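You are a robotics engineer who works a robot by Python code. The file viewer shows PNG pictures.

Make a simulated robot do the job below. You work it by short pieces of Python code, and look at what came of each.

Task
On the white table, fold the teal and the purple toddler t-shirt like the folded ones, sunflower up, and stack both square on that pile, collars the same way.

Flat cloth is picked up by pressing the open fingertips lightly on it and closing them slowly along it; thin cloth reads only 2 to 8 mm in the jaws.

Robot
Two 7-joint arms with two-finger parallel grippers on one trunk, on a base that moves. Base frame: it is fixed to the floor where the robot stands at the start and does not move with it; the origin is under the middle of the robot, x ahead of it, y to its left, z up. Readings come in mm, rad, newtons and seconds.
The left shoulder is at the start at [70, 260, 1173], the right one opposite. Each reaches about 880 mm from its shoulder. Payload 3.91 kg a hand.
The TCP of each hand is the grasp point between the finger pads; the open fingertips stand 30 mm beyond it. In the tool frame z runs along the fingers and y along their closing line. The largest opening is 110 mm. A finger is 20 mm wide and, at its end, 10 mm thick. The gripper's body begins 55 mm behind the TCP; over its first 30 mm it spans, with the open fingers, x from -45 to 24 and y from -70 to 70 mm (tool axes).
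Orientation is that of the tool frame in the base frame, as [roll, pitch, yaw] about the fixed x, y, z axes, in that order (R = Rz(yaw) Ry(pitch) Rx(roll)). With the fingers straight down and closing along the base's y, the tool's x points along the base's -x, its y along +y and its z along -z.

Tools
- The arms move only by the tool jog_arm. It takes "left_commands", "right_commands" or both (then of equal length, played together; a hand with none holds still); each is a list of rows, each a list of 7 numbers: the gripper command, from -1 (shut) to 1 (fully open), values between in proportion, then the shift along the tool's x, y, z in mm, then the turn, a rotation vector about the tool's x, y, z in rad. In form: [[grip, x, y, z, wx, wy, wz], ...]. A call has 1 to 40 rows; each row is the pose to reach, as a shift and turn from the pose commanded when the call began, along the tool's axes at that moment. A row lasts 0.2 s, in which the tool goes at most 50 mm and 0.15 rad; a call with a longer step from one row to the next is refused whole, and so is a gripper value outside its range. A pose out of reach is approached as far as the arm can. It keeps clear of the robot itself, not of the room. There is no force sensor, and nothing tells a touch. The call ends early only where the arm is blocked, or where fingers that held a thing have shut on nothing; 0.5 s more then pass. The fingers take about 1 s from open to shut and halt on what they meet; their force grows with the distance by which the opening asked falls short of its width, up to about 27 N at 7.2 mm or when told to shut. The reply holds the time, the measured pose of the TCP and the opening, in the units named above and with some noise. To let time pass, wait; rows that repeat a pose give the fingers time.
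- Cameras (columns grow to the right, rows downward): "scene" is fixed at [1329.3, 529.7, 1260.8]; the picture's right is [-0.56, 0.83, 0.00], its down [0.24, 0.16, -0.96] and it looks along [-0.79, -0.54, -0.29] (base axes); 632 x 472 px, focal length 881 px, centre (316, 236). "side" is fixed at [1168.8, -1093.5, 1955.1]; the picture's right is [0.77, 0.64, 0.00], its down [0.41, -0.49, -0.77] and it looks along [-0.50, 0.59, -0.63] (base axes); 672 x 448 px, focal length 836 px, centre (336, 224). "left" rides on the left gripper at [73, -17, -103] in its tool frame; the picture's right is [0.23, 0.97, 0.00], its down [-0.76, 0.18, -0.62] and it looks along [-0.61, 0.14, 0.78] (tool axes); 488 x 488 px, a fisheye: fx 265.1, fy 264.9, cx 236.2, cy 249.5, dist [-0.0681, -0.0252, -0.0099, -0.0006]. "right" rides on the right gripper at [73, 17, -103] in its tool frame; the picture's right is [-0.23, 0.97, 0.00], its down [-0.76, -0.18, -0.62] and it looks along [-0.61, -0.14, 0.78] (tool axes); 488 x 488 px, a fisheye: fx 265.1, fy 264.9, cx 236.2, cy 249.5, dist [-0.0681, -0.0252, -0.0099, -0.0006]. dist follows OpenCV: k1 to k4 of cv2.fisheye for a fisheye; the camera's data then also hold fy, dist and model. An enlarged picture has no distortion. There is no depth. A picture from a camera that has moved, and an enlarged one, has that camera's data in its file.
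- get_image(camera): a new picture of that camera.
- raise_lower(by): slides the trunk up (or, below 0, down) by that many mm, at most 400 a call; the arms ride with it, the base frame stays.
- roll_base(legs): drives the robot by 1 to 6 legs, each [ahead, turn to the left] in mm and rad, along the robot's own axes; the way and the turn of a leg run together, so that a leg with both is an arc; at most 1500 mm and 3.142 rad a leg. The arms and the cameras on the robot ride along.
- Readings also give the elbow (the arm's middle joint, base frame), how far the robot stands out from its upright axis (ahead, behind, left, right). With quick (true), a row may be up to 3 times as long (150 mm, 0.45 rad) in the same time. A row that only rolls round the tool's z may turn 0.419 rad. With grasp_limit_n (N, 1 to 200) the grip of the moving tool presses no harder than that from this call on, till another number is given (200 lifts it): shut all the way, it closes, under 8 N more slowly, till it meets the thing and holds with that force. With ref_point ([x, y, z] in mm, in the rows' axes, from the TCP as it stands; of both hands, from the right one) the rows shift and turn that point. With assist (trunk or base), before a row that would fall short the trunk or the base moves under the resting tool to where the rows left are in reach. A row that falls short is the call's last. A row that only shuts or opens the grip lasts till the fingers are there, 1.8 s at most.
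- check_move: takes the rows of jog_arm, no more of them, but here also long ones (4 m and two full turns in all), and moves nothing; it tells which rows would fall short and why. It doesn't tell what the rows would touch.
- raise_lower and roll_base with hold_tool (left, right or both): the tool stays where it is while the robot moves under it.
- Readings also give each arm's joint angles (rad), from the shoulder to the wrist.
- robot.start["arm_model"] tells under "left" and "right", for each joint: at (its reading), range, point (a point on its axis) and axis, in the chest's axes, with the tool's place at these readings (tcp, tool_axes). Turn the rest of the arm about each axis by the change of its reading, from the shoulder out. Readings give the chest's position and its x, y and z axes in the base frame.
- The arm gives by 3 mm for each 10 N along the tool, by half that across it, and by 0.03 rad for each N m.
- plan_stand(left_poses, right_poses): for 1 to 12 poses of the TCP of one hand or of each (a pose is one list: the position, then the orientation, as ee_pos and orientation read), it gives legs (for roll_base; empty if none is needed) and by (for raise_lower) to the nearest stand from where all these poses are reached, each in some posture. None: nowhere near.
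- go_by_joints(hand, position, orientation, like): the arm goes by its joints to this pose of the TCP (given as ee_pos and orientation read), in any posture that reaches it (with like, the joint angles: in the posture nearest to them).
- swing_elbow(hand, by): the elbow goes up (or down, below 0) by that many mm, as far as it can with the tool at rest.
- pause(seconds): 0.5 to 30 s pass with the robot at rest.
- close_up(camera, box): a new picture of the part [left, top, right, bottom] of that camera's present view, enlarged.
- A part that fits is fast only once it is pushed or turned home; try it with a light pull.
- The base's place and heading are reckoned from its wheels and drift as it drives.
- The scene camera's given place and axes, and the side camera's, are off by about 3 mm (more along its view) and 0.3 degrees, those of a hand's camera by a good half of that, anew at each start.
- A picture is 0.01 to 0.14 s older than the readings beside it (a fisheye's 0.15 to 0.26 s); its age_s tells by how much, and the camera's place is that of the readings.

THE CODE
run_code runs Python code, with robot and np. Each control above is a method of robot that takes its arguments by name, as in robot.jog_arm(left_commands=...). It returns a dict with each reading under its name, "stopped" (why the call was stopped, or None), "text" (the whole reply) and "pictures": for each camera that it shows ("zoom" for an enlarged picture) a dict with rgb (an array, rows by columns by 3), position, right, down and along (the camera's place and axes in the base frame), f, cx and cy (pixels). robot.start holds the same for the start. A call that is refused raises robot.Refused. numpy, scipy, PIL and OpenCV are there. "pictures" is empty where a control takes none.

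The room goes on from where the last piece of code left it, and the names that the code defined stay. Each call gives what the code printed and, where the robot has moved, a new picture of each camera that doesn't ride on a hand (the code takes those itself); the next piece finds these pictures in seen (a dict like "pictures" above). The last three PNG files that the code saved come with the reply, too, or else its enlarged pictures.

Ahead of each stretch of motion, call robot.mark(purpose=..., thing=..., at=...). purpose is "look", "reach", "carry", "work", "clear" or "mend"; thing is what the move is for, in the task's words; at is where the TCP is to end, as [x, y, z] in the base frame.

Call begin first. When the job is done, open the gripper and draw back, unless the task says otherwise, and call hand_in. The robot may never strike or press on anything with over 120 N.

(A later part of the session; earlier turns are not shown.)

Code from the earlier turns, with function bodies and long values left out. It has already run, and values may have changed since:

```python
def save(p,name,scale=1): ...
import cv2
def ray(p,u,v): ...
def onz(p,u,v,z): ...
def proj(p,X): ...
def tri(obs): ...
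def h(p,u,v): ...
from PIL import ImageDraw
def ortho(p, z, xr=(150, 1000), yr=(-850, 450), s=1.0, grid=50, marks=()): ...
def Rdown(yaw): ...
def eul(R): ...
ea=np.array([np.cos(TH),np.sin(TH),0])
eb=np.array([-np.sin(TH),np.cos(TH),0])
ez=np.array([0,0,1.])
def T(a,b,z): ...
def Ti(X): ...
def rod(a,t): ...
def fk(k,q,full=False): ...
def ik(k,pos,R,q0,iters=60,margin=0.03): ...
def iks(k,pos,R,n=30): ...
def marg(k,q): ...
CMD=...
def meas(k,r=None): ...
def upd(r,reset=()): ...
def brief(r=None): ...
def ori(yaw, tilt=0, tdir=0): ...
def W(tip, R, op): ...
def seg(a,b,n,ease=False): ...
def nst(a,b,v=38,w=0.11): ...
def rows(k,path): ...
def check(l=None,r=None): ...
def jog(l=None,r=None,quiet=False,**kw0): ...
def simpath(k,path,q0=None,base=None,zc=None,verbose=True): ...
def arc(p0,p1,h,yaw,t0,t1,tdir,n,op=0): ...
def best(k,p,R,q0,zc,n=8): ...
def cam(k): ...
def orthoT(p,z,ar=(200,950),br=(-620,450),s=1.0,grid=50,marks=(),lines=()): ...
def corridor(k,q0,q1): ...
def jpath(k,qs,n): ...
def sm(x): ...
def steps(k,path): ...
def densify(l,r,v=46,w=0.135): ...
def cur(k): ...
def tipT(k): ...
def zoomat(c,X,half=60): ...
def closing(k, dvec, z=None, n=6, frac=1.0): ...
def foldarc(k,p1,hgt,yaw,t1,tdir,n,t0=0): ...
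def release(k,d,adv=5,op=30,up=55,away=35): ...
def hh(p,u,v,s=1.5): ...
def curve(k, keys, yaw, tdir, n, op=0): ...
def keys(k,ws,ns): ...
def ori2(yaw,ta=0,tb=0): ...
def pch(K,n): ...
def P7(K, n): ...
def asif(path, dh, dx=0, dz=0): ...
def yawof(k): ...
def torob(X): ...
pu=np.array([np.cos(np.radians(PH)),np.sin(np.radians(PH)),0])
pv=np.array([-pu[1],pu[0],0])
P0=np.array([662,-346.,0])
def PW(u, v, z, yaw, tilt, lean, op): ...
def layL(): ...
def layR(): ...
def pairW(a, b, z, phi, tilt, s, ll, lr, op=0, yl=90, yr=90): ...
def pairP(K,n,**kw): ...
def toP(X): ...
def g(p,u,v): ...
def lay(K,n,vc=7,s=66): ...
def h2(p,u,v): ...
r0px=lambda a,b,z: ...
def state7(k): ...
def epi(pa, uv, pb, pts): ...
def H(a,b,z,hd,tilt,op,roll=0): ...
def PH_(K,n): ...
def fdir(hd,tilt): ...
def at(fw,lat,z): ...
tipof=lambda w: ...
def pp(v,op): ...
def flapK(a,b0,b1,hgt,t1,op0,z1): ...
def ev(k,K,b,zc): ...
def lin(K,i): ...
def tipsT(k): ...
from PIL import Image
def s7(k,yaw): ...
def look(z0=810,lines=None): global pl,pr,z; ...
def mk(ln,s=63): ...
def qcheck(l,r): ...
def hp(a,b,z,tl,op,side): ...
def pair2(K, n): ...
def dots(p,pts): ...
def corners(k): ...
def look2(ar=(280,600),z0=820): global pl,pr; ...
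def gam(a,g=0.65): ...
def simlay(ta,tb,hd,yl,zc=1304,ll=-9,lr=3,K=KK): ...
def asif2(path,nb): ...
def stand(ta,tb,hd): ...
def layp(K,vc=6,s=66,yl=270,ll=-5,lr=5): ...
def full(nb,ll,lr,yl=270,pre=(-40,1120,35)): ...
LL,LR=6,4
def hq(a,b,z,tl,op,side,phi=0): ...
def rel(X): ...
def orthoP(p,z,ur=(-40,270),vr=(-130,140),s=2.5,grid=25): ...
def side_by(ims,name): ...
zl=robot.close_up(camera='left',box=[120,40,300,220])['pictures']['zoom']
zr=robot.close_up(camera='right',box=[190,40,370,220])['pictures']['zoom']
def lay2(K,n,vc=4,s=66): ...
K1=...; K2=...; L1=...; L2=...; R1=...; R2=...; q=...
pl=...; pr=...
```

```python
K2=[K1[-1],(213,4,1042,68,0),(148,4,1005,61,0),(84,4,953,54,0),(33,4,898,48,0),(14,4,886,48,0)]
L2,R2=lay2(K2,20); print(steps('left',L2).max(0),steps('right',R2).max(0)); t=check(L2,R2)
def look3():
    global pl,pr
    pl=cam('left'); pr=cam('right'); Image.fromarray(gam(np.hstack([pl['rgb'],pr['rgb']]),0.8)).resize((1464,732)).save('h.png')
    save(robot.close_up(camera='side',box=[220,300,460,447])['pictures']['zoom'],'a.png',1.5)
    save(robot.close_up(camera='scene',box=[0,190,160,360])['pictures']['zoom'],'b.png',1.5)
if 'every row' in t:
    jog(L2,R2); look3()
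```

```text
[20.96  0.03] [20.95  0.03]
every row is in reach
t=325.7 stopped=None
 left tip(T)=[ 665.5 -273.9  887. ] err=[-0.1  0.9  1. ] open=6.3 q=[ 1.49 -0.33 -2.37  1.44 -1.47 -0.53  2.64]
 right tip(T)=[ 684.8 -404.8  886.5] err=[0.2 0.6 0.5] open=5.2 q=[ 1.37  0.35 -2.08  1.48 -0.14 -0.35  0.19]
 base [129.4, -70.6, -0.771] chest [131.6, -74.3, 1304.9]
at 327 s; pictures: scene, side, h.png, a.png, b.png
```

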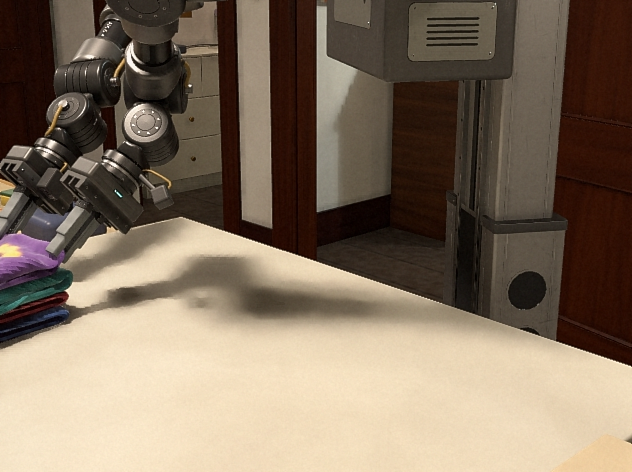

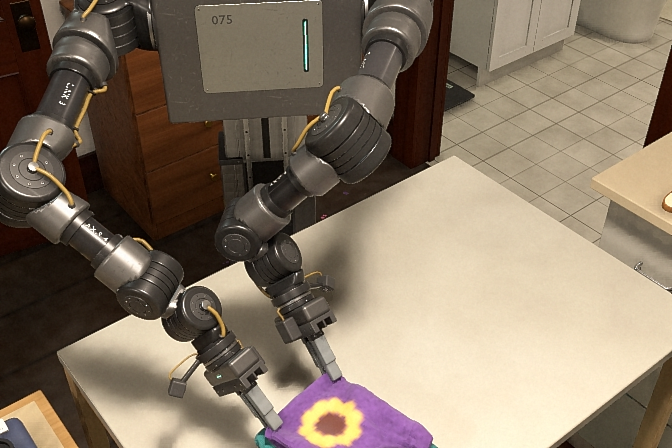

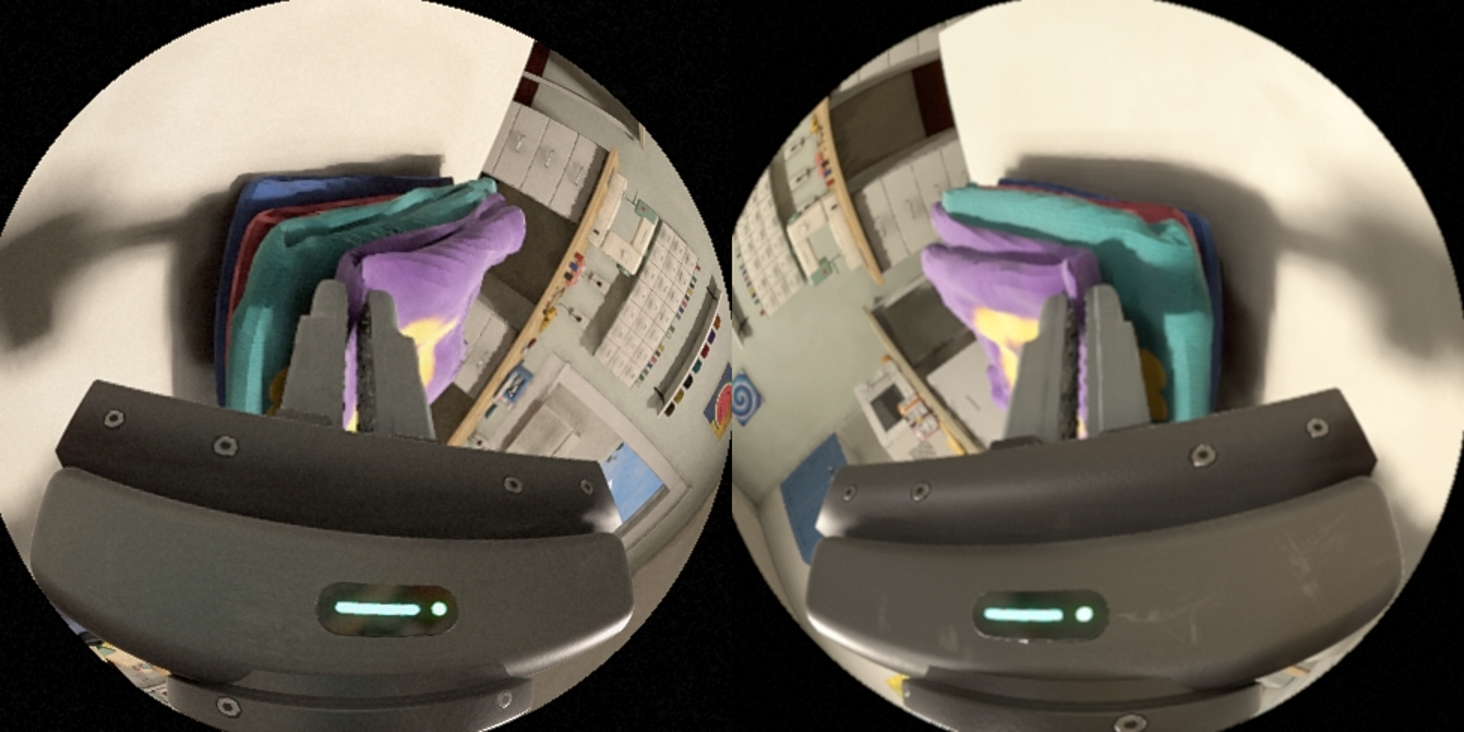

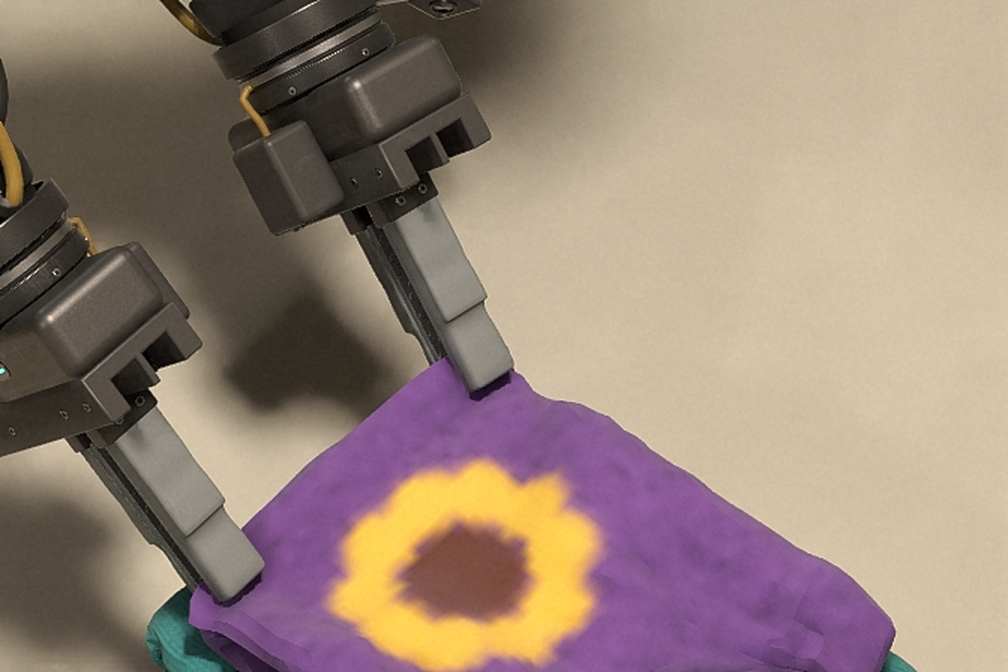

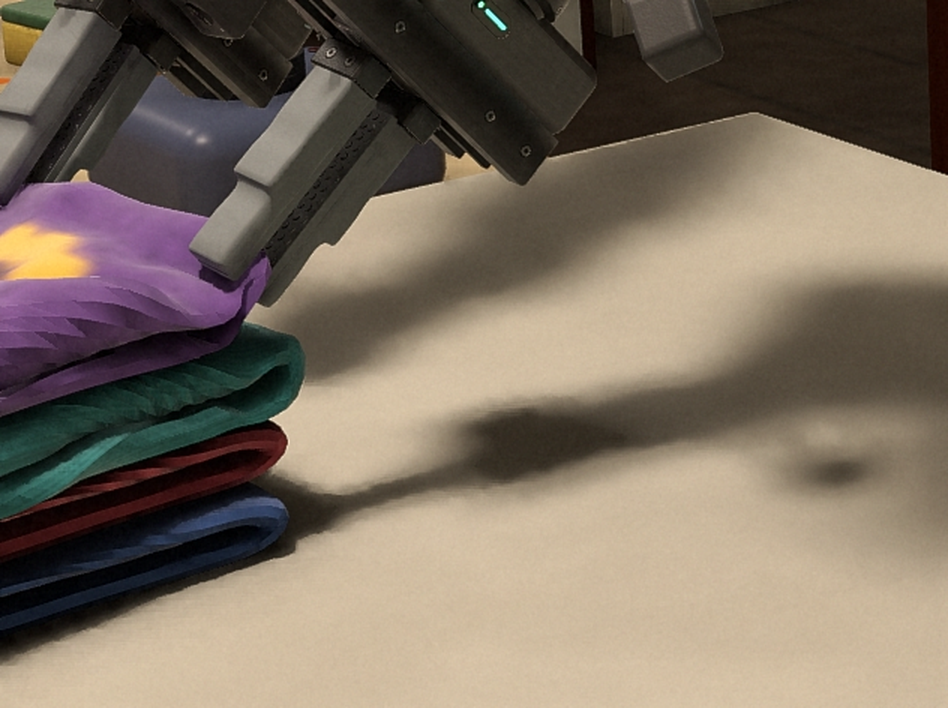

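```python
zl=robot.close_up(camera='left',box=[220,90,380,250])['pictures']['zoom']; zr=robot.close_up(camera='right',box=[100,100,260,260])['pictures']['zoom']
Image.fromarray(gam(np.hstack([zl['rgb'],zr['rgb']]),0.9)).resize((1464,732)).save('h.png')
zs=robot.close_up(camera='side',box=[340,370,460,447])['pictures']['zoom']; save(zs,'a.png',1.5)
ps=cam('side'); side_by([orthoP(ps,885),orthoP(ps,860)],'o.png')
```

```text
at 333 s; pictures: h.png, a.png, o.png
```

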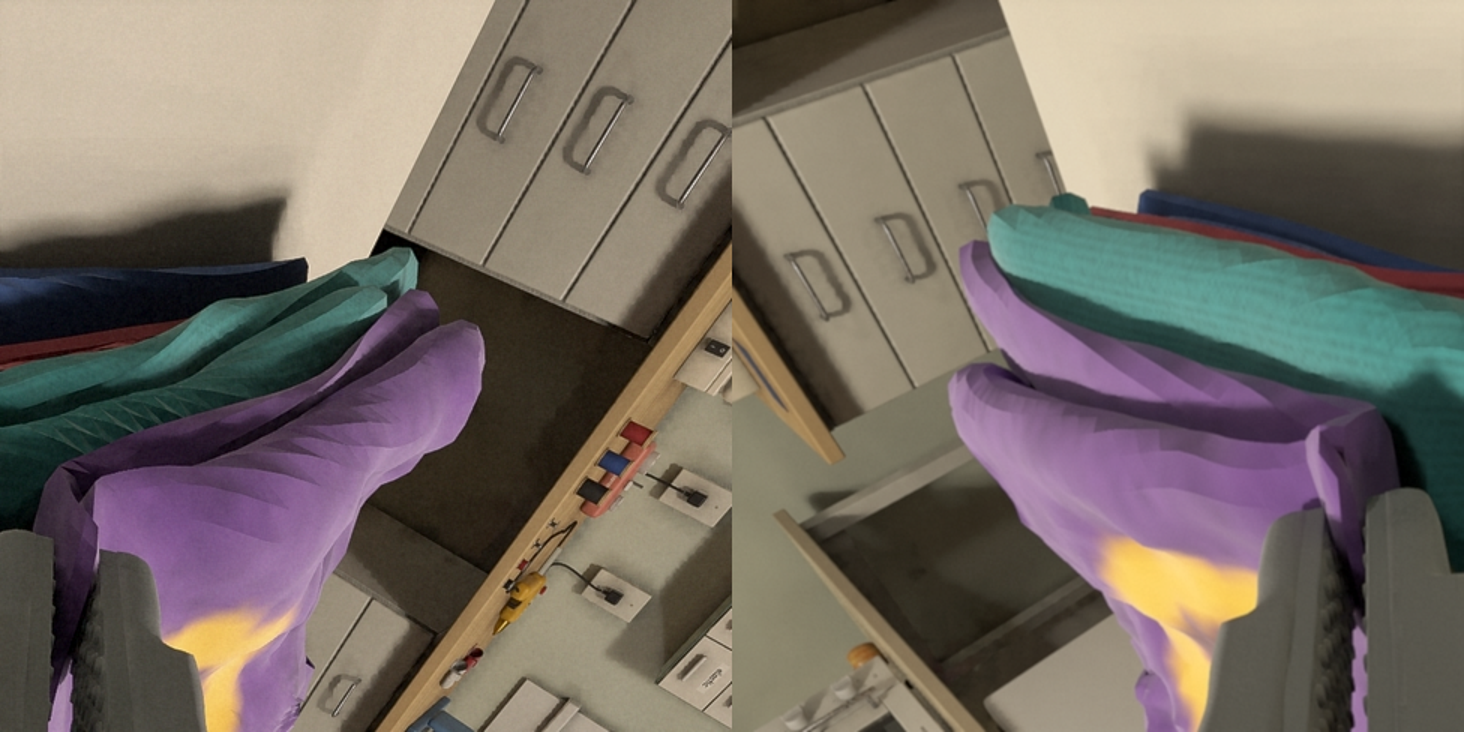

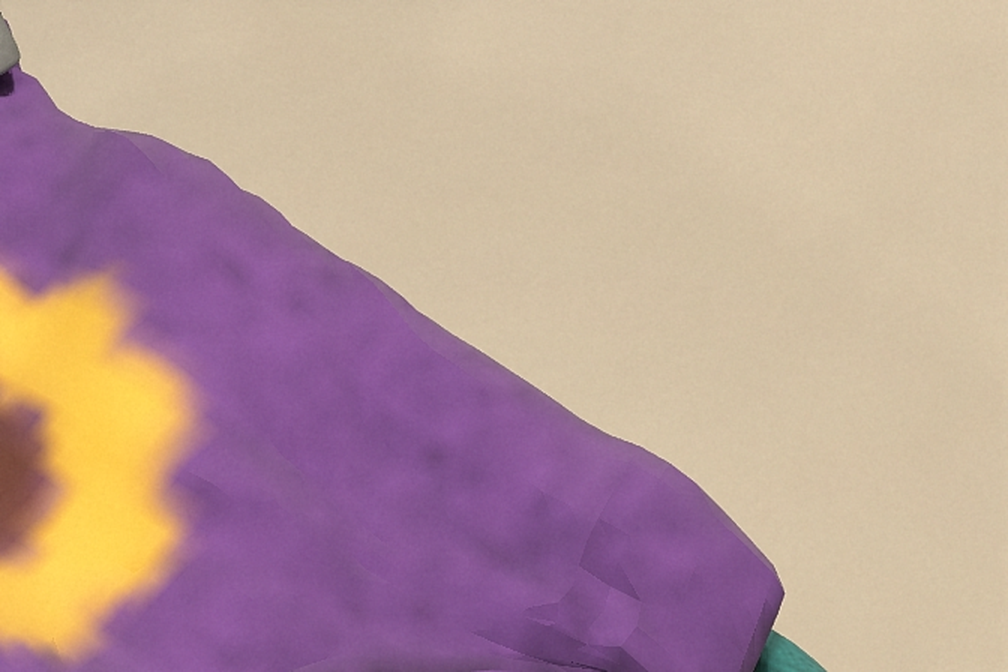

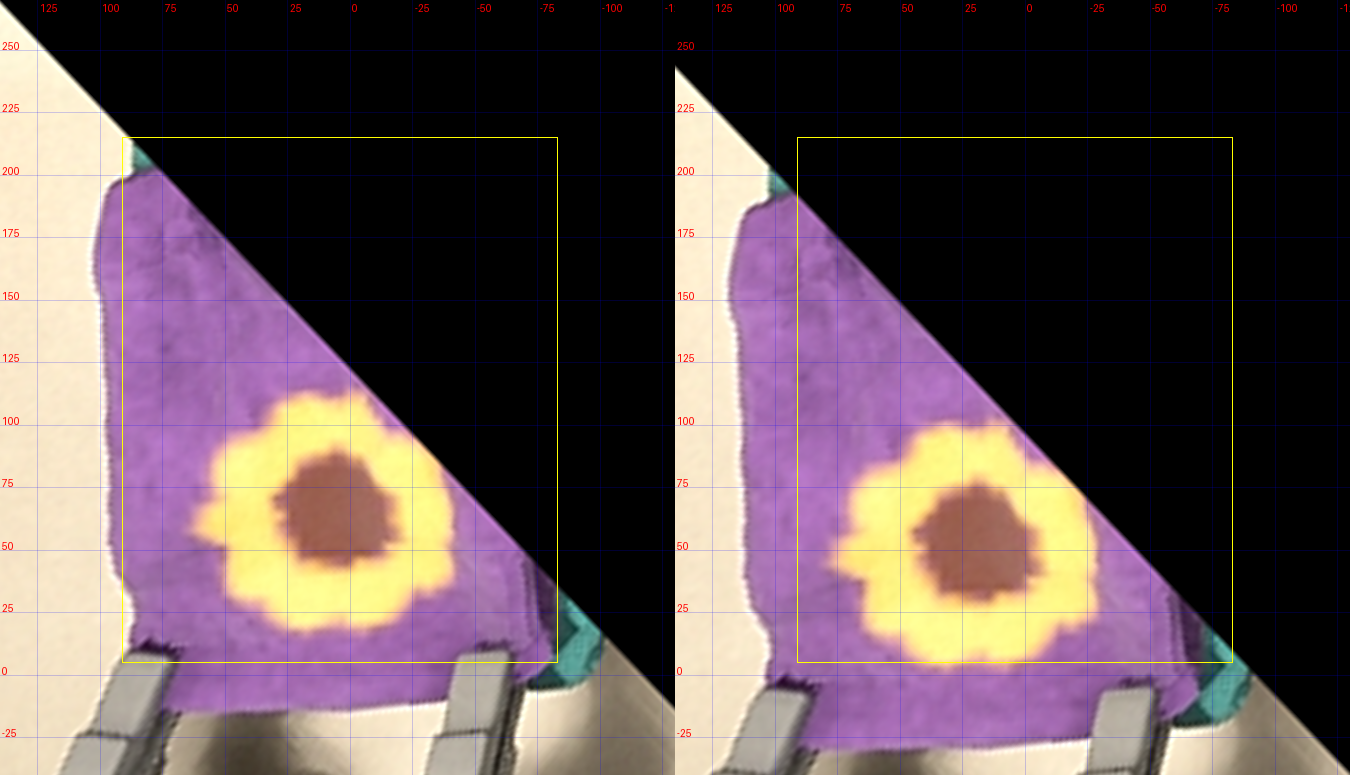

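```python
def Pz(p,u,v,z): return toP(onz(p,u,v,z))
for n,u,v,zs_ in (('purple shoulder L',478,330,(880,888,896)),('purple hem L',428,295,(862,868,874)),('teal shoulder L',384,295,(852,858,864)),('teal ear',410,252,(842,848,854)),('blue L',303,260,(808,814))):
    print(n,[Pz(zl,u/1.5,v/1.5,z) for z in zs_])
for n,u,v,zs_ in (('purple shoulder R',958,375,(885,893,901)),('purple hem R',965,245,(862,868,874)),('teal shoulder R',998,212,(852,858,864)),('blue R',1143,192,(808,814))):
    print(n,[Pz(zr,(u-732)/1.5,v/1.5,z) for z in zs_])
X,e=tri([(zl,478/1.5,330/1.5),(zs,780/1.5,585/1.5)]); print(toP(X),e)
for k in ('left','right'):
    u,v=proj(ps,CMD[k][0]+30*CMD[k][1][:,2]); print(k,u,v)
dots(robot.close_up(camera='side',box=[240,350,380,447])['pictures']['zoom'],corners('left')+corners('right')).resize((1008,672)).save('a.png')
```

```text
purple shoulder L [array([199.,  98., 880.]), array([170., 104., 888.]), array([140., 110., 896.])]
purple hem L [array([196., 102., 862.]), array([178., 105., 868.]), array([160., 109., 874.])]
teal shoulder L [array([188.,  98., 852.]), array([172., 102., 858.]), array([157., 105., 864.])]
teal ear [array([219., 106., 842.]), array([203., 109., 848.]), array([187., 111., 854.])]
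blue L [array([216.,  92., 808.]), array([204.,  94., 814.])]
purple shoulder R [array([211., -59., 885.]), array([179., -68., 893.]), array([146., -77., 901.])]
purple hem R [array([218., -89., 862.]), array([199., -92., 868.]), array([180., -96., 874.])]
teal shoulder R [array([206., -95., 852.]), array([190., -98., 858.]), array([ 173., -101.,  864.])]
blue R [array([198., -86., 808.]), array([187., -89., 814.])]
[195.  99. 881.] [0.4, 0.4]
left 335.4738431965671 382.7045317899482
right 276.6392629142525 430.76218272177266
at 337 s; pictures: a.png
```

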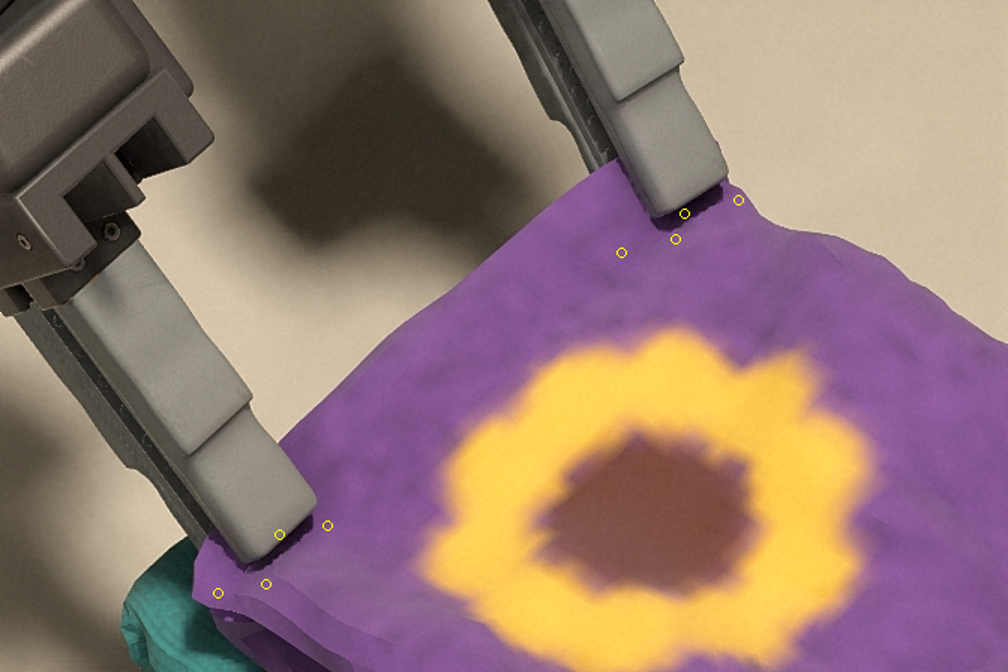

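```python
def PP(K,yaw,n): return [PW(u,v,z,yaw,t,l,o) for u,v,z,t,l,o in pch(K,n)]
oL=[PW(14,70,886,270,48,-LL,12)]+PP([(14,70,886,48,-LL,12),(21,70,893,48,-LL,28)],270,3)
oR=[PW(14,-62,886,90,48,LR,12)]+PP([(14,-62,886,48,LR,12),(21,-62,893,48,LR,28)],90,3)
oL+=[oL[-1]]; oR+=[oR[-1]]
wL=PP([(21,70,893,48,-LL,28),(0,72,903,44,-7,28),(-16,84,935,36,-8,32),(-15,115,985,26,-8,36)],270,10)
wR=PP([(21,-62,893,48,LR,28),(0,-62,903,45,LR,28),(-20,-68,935,38,LR,32),(-25,-85,985,28,LR,36)],90,10)
print(steps('left',oL+wL).max(0),steps('right',oR+wR).max(0)); t=check(oL+wL,oR+wR)
if 'every row' in t:
    robot.mark(purpose='clear',thing='folded purple t-shirt',at=wL[-1][0].round().tolist())
    jog(oL+wL,oR+wR); look3()
```

```text
[21.32  0.06] [19.02  0.06]
every row is in reach
t=349.8 stopped=None
 left tip(T)=[ 629.7 -233.8  985.7] err=[-0.9  0.8  0.7] open=35.1 q=[ 1.85 -0.03 -2.15  1.97 -1.26 -0.3   2.65]
 right tip(T)=[ 649.  -432.8  985.4] err=[-0.2  1.1  0.4] open=36.4 q=[ 1.7   0.33 -2.04  1.57 -0.7  -0.07  0.54]
 base [129.4, -70.6, -0.771] chest [131.5, -74.5, 1304.3]
at 350 s; pictures: scene, side, h.png, a.png, b.png
```

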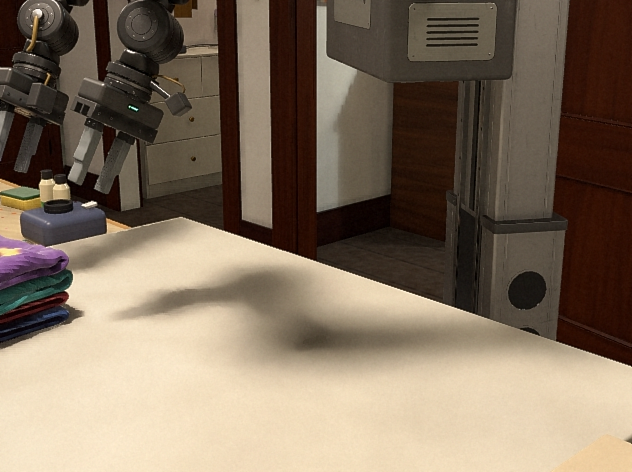

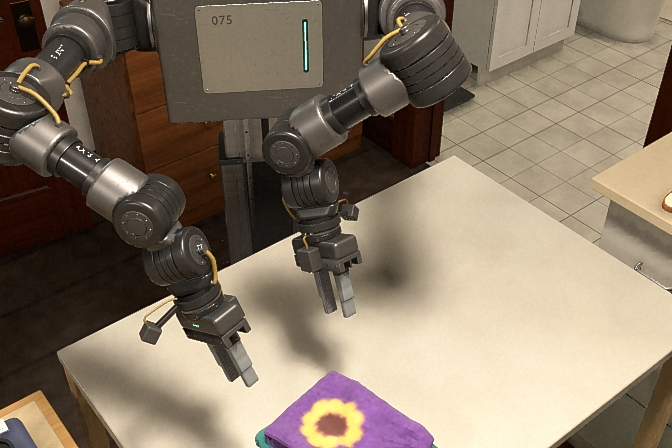

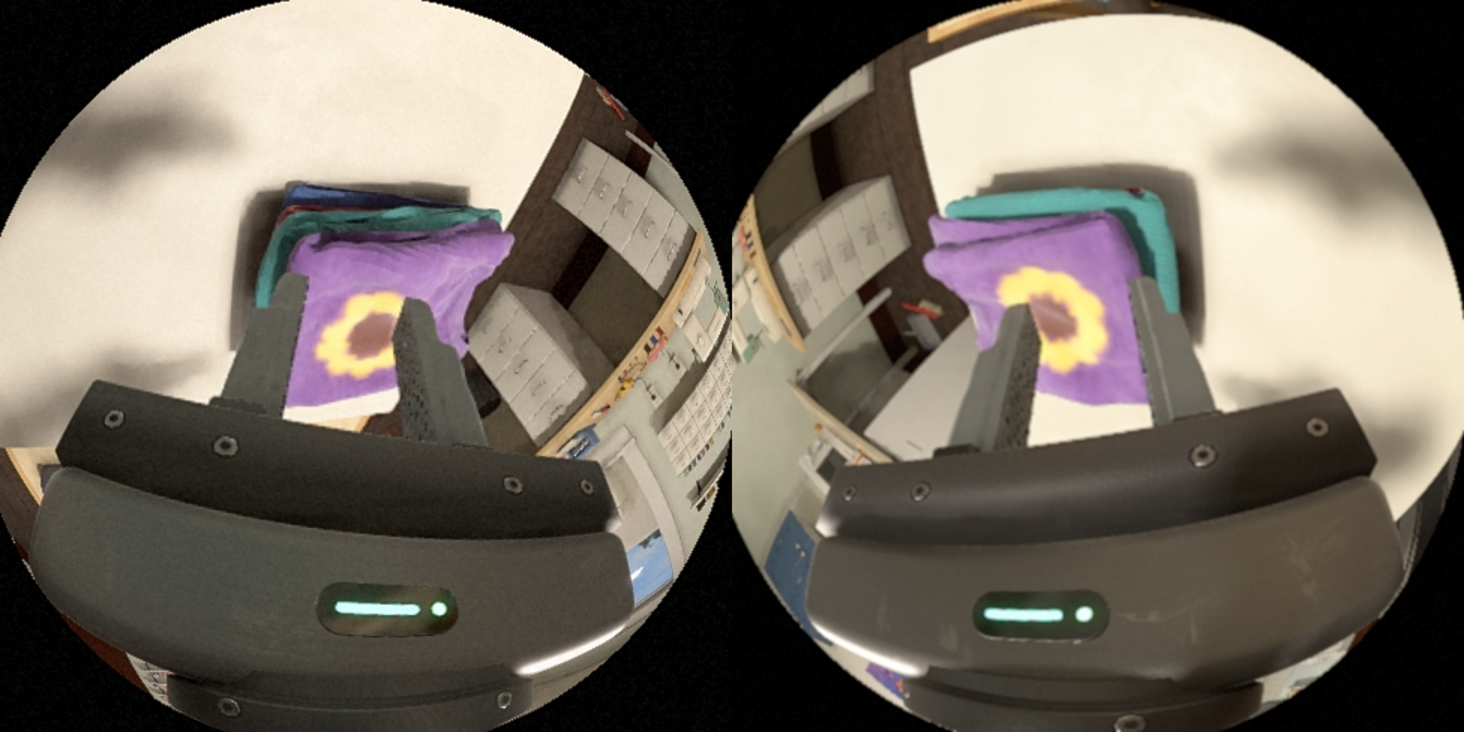

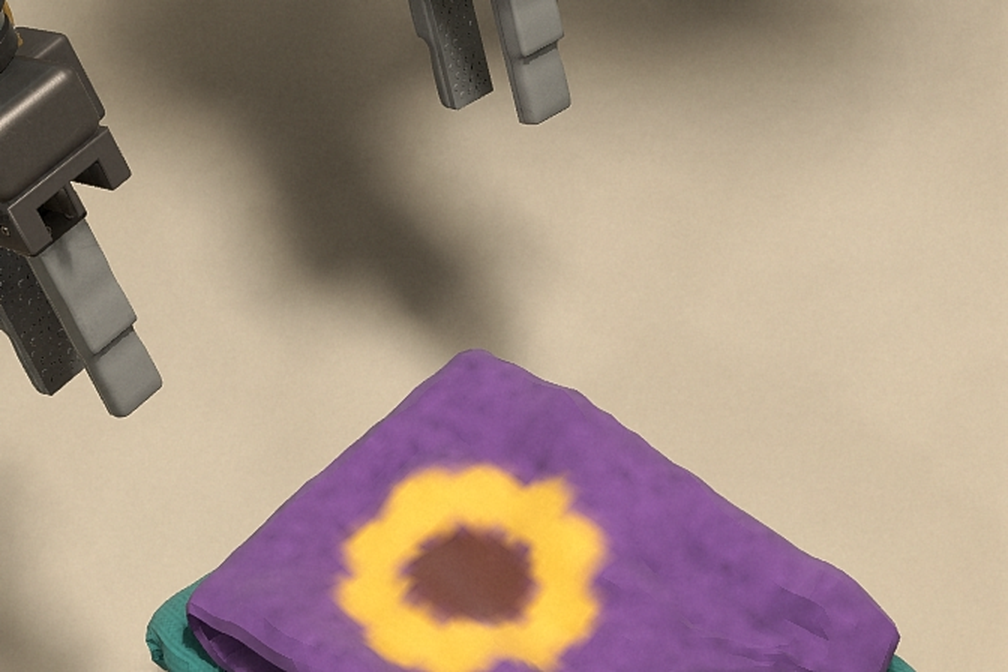

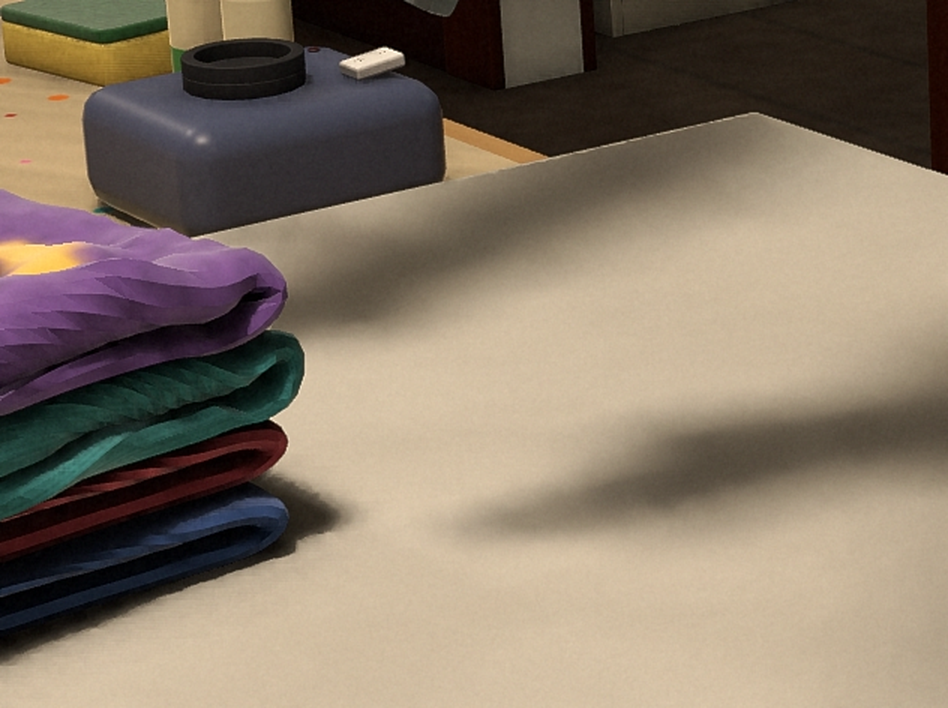

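```python
zl=robot.close_up(camera='left',box=[160,110,360,310])['pictures']['zoom']; zr=robot.close_up(camera='right',box=[115,100,315,300])['pictures']['zoom']
Image.fromarray(gam(np.hstack([zl['rgb'],zr['rgb']]),0.9)).resize((1464,732)).save('h.png')
side_by([orthoP(zl,888),orthoP(zr,888)],'o.png')
ps=cam('side'); pc=cam('scene'); side_by([orthoP(ps,888),orthoP(pc,888)],'o1.png')
```

```text
at 350 s; pictures: h.png, o.png, o1.png
```

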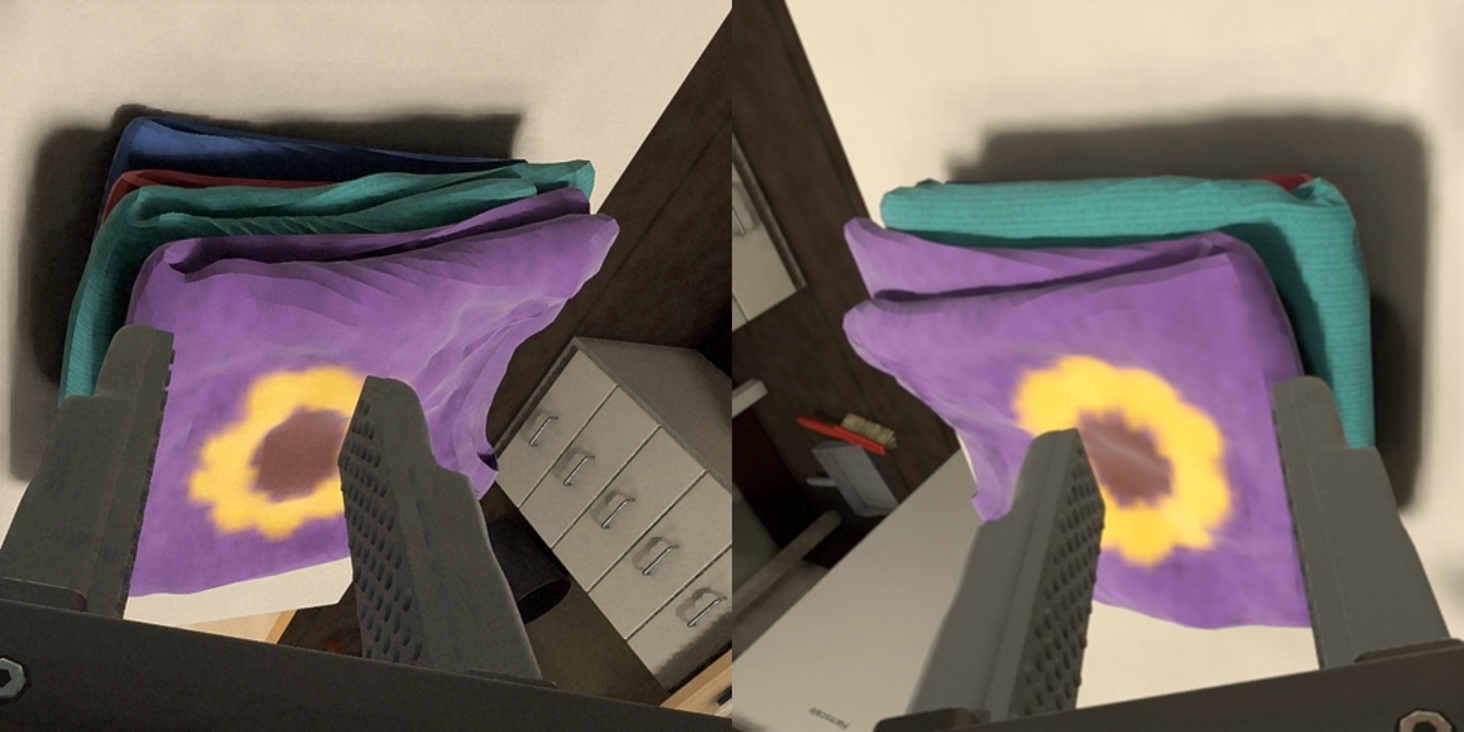

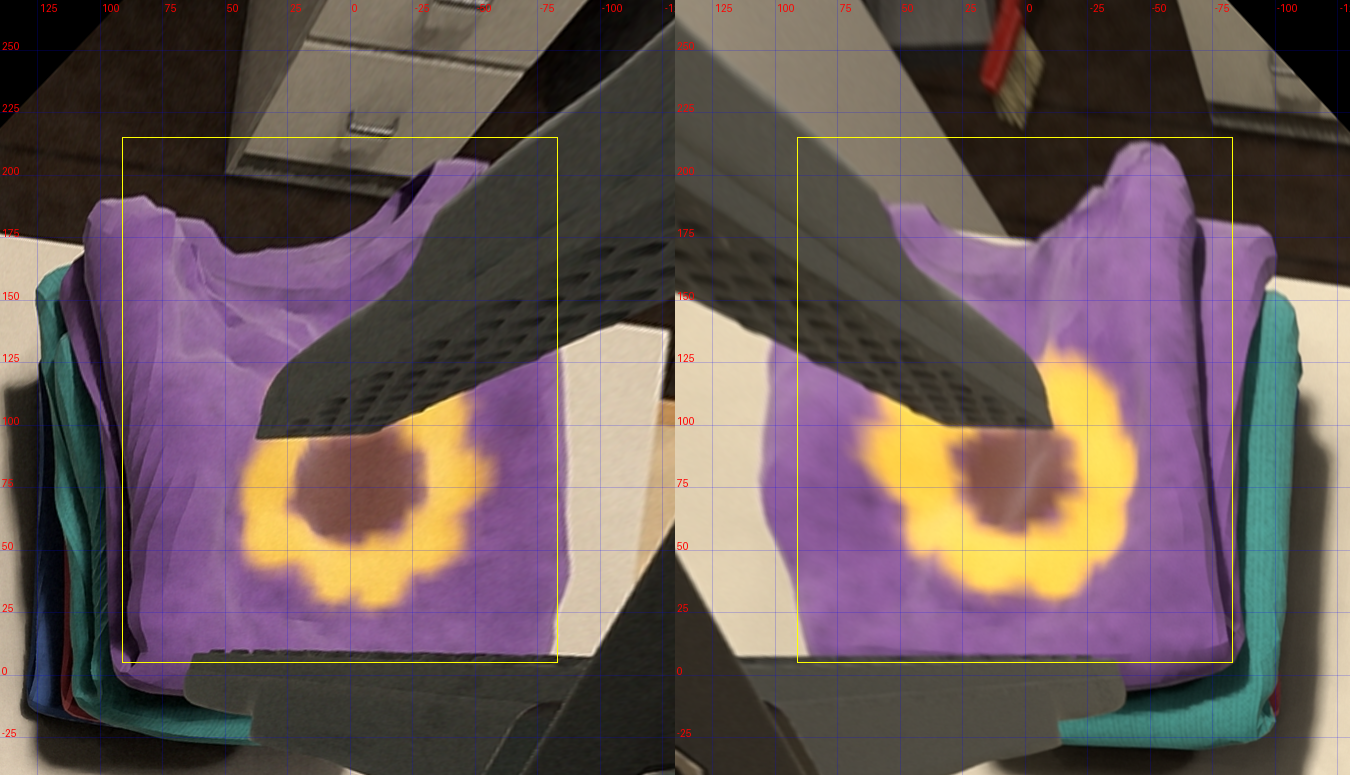

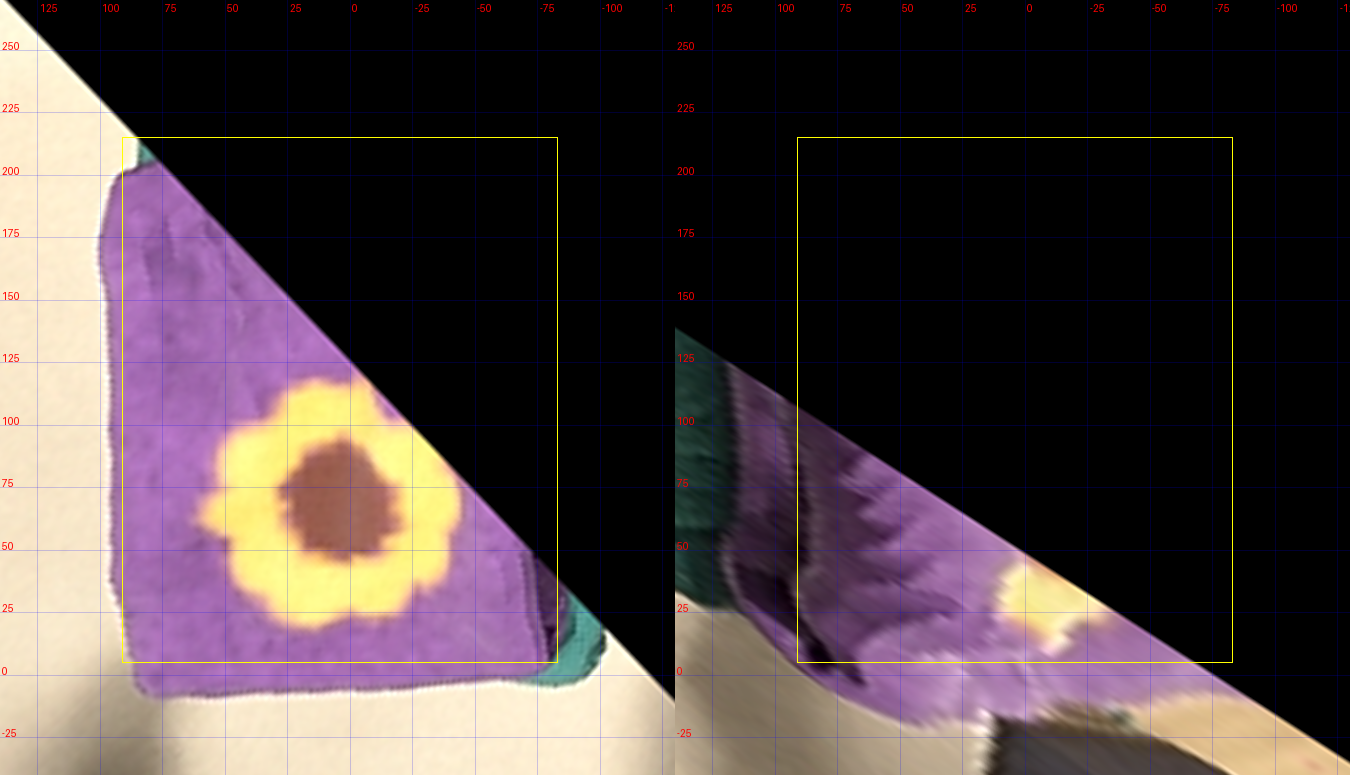

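```python
wL=PP([(-15,115,985,26,-8,36),(-35,175,1005,16,-6,75),(-70,250,1015,6,-3,110)],270,8)
wR=PP([(-25,-85,985,28,LR,36),(-80,-100,1005,18,3,75),(-150,-105,1015,6,2,110)],90,8)
print(steps('left',wL).max(0),steps('right',wR).max(0)); t=check(wL,wR)
if 'every row' in t:
    robot.mark(purpose='clear',thing='pile of folded t-shirts',at=wL[-1][0].round().tolist())
    jog(wL,wR); look3()
```

```text
[21.77  0.05] [17.4   0.06]
every row is in reach
t=352.1 stopped=None
 left tip(T)=[ 556.6 -107.7 1014.8] err=[-0.2  1.1 -0.2] open=109.6 q=[ 1.94  0.31 -2.06  2.42 -1.14 -0.13  2.71]
 right tip(T)=[ 528.2 -470.2 1014.9] err=[-0.1  1.  -0.1] open=110.0 q=[ 1.87  0.38 -2.08  1.73 -1.03  0.18  0.65]
 base [129.4, -70.6, -0.771] chest [131.6, -74.7, 1304.9]
at 352 s; pictures: scene, side, h.png, a.png, b.png
```

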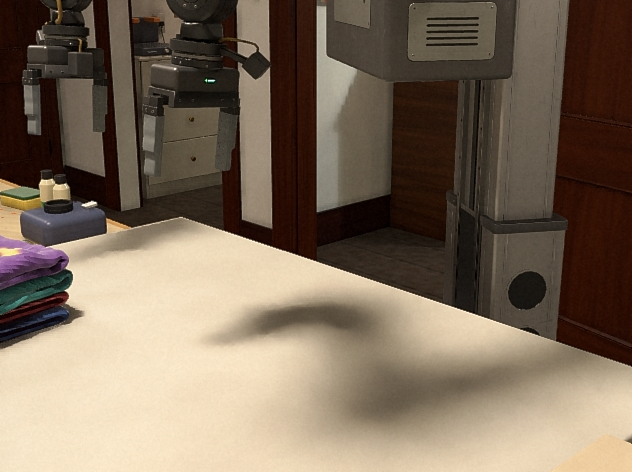

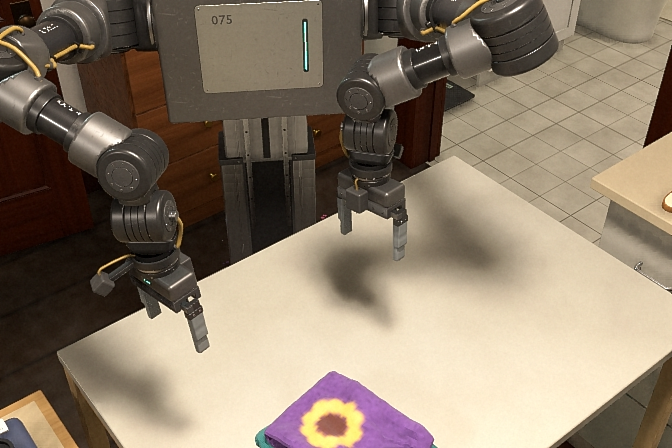

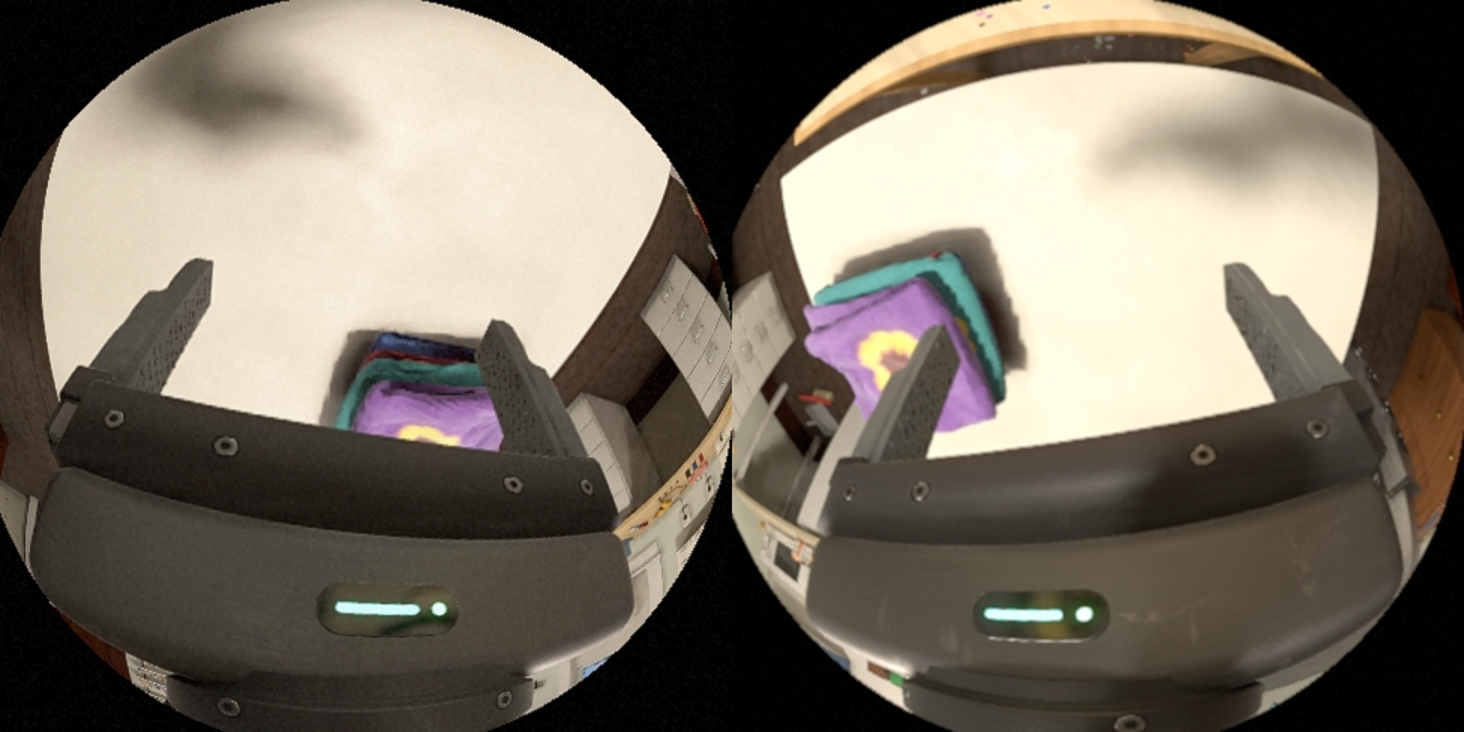

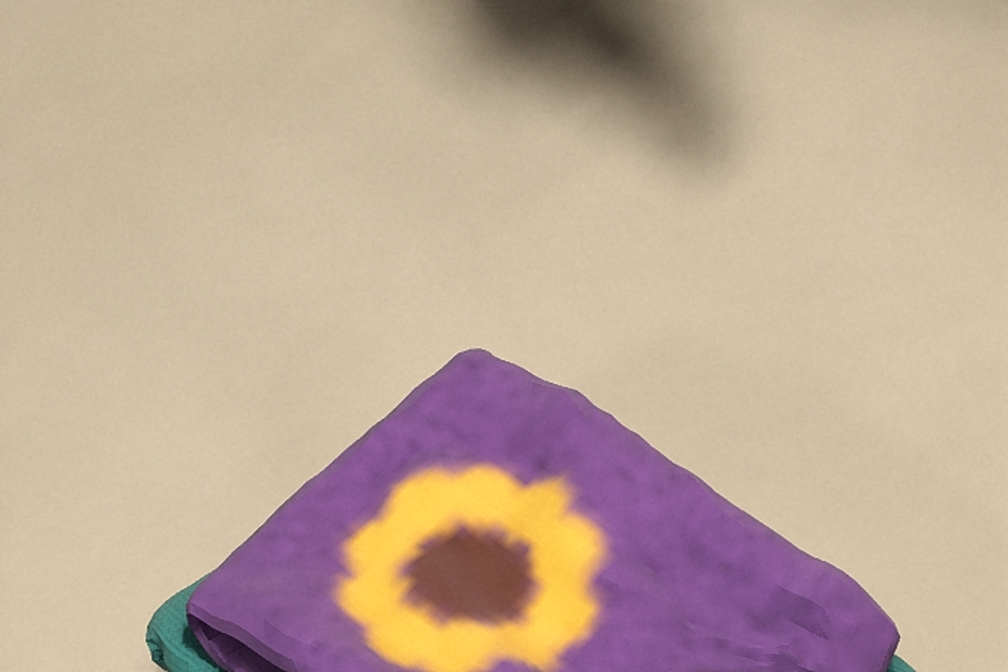

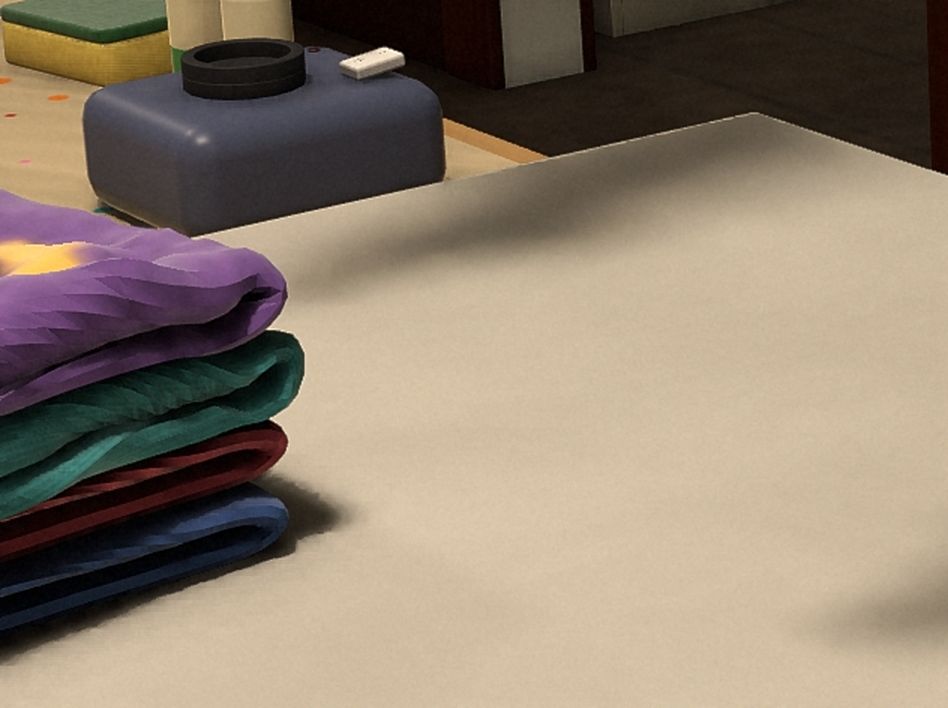

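Request:
hand_in()

```text
Handed in.
```

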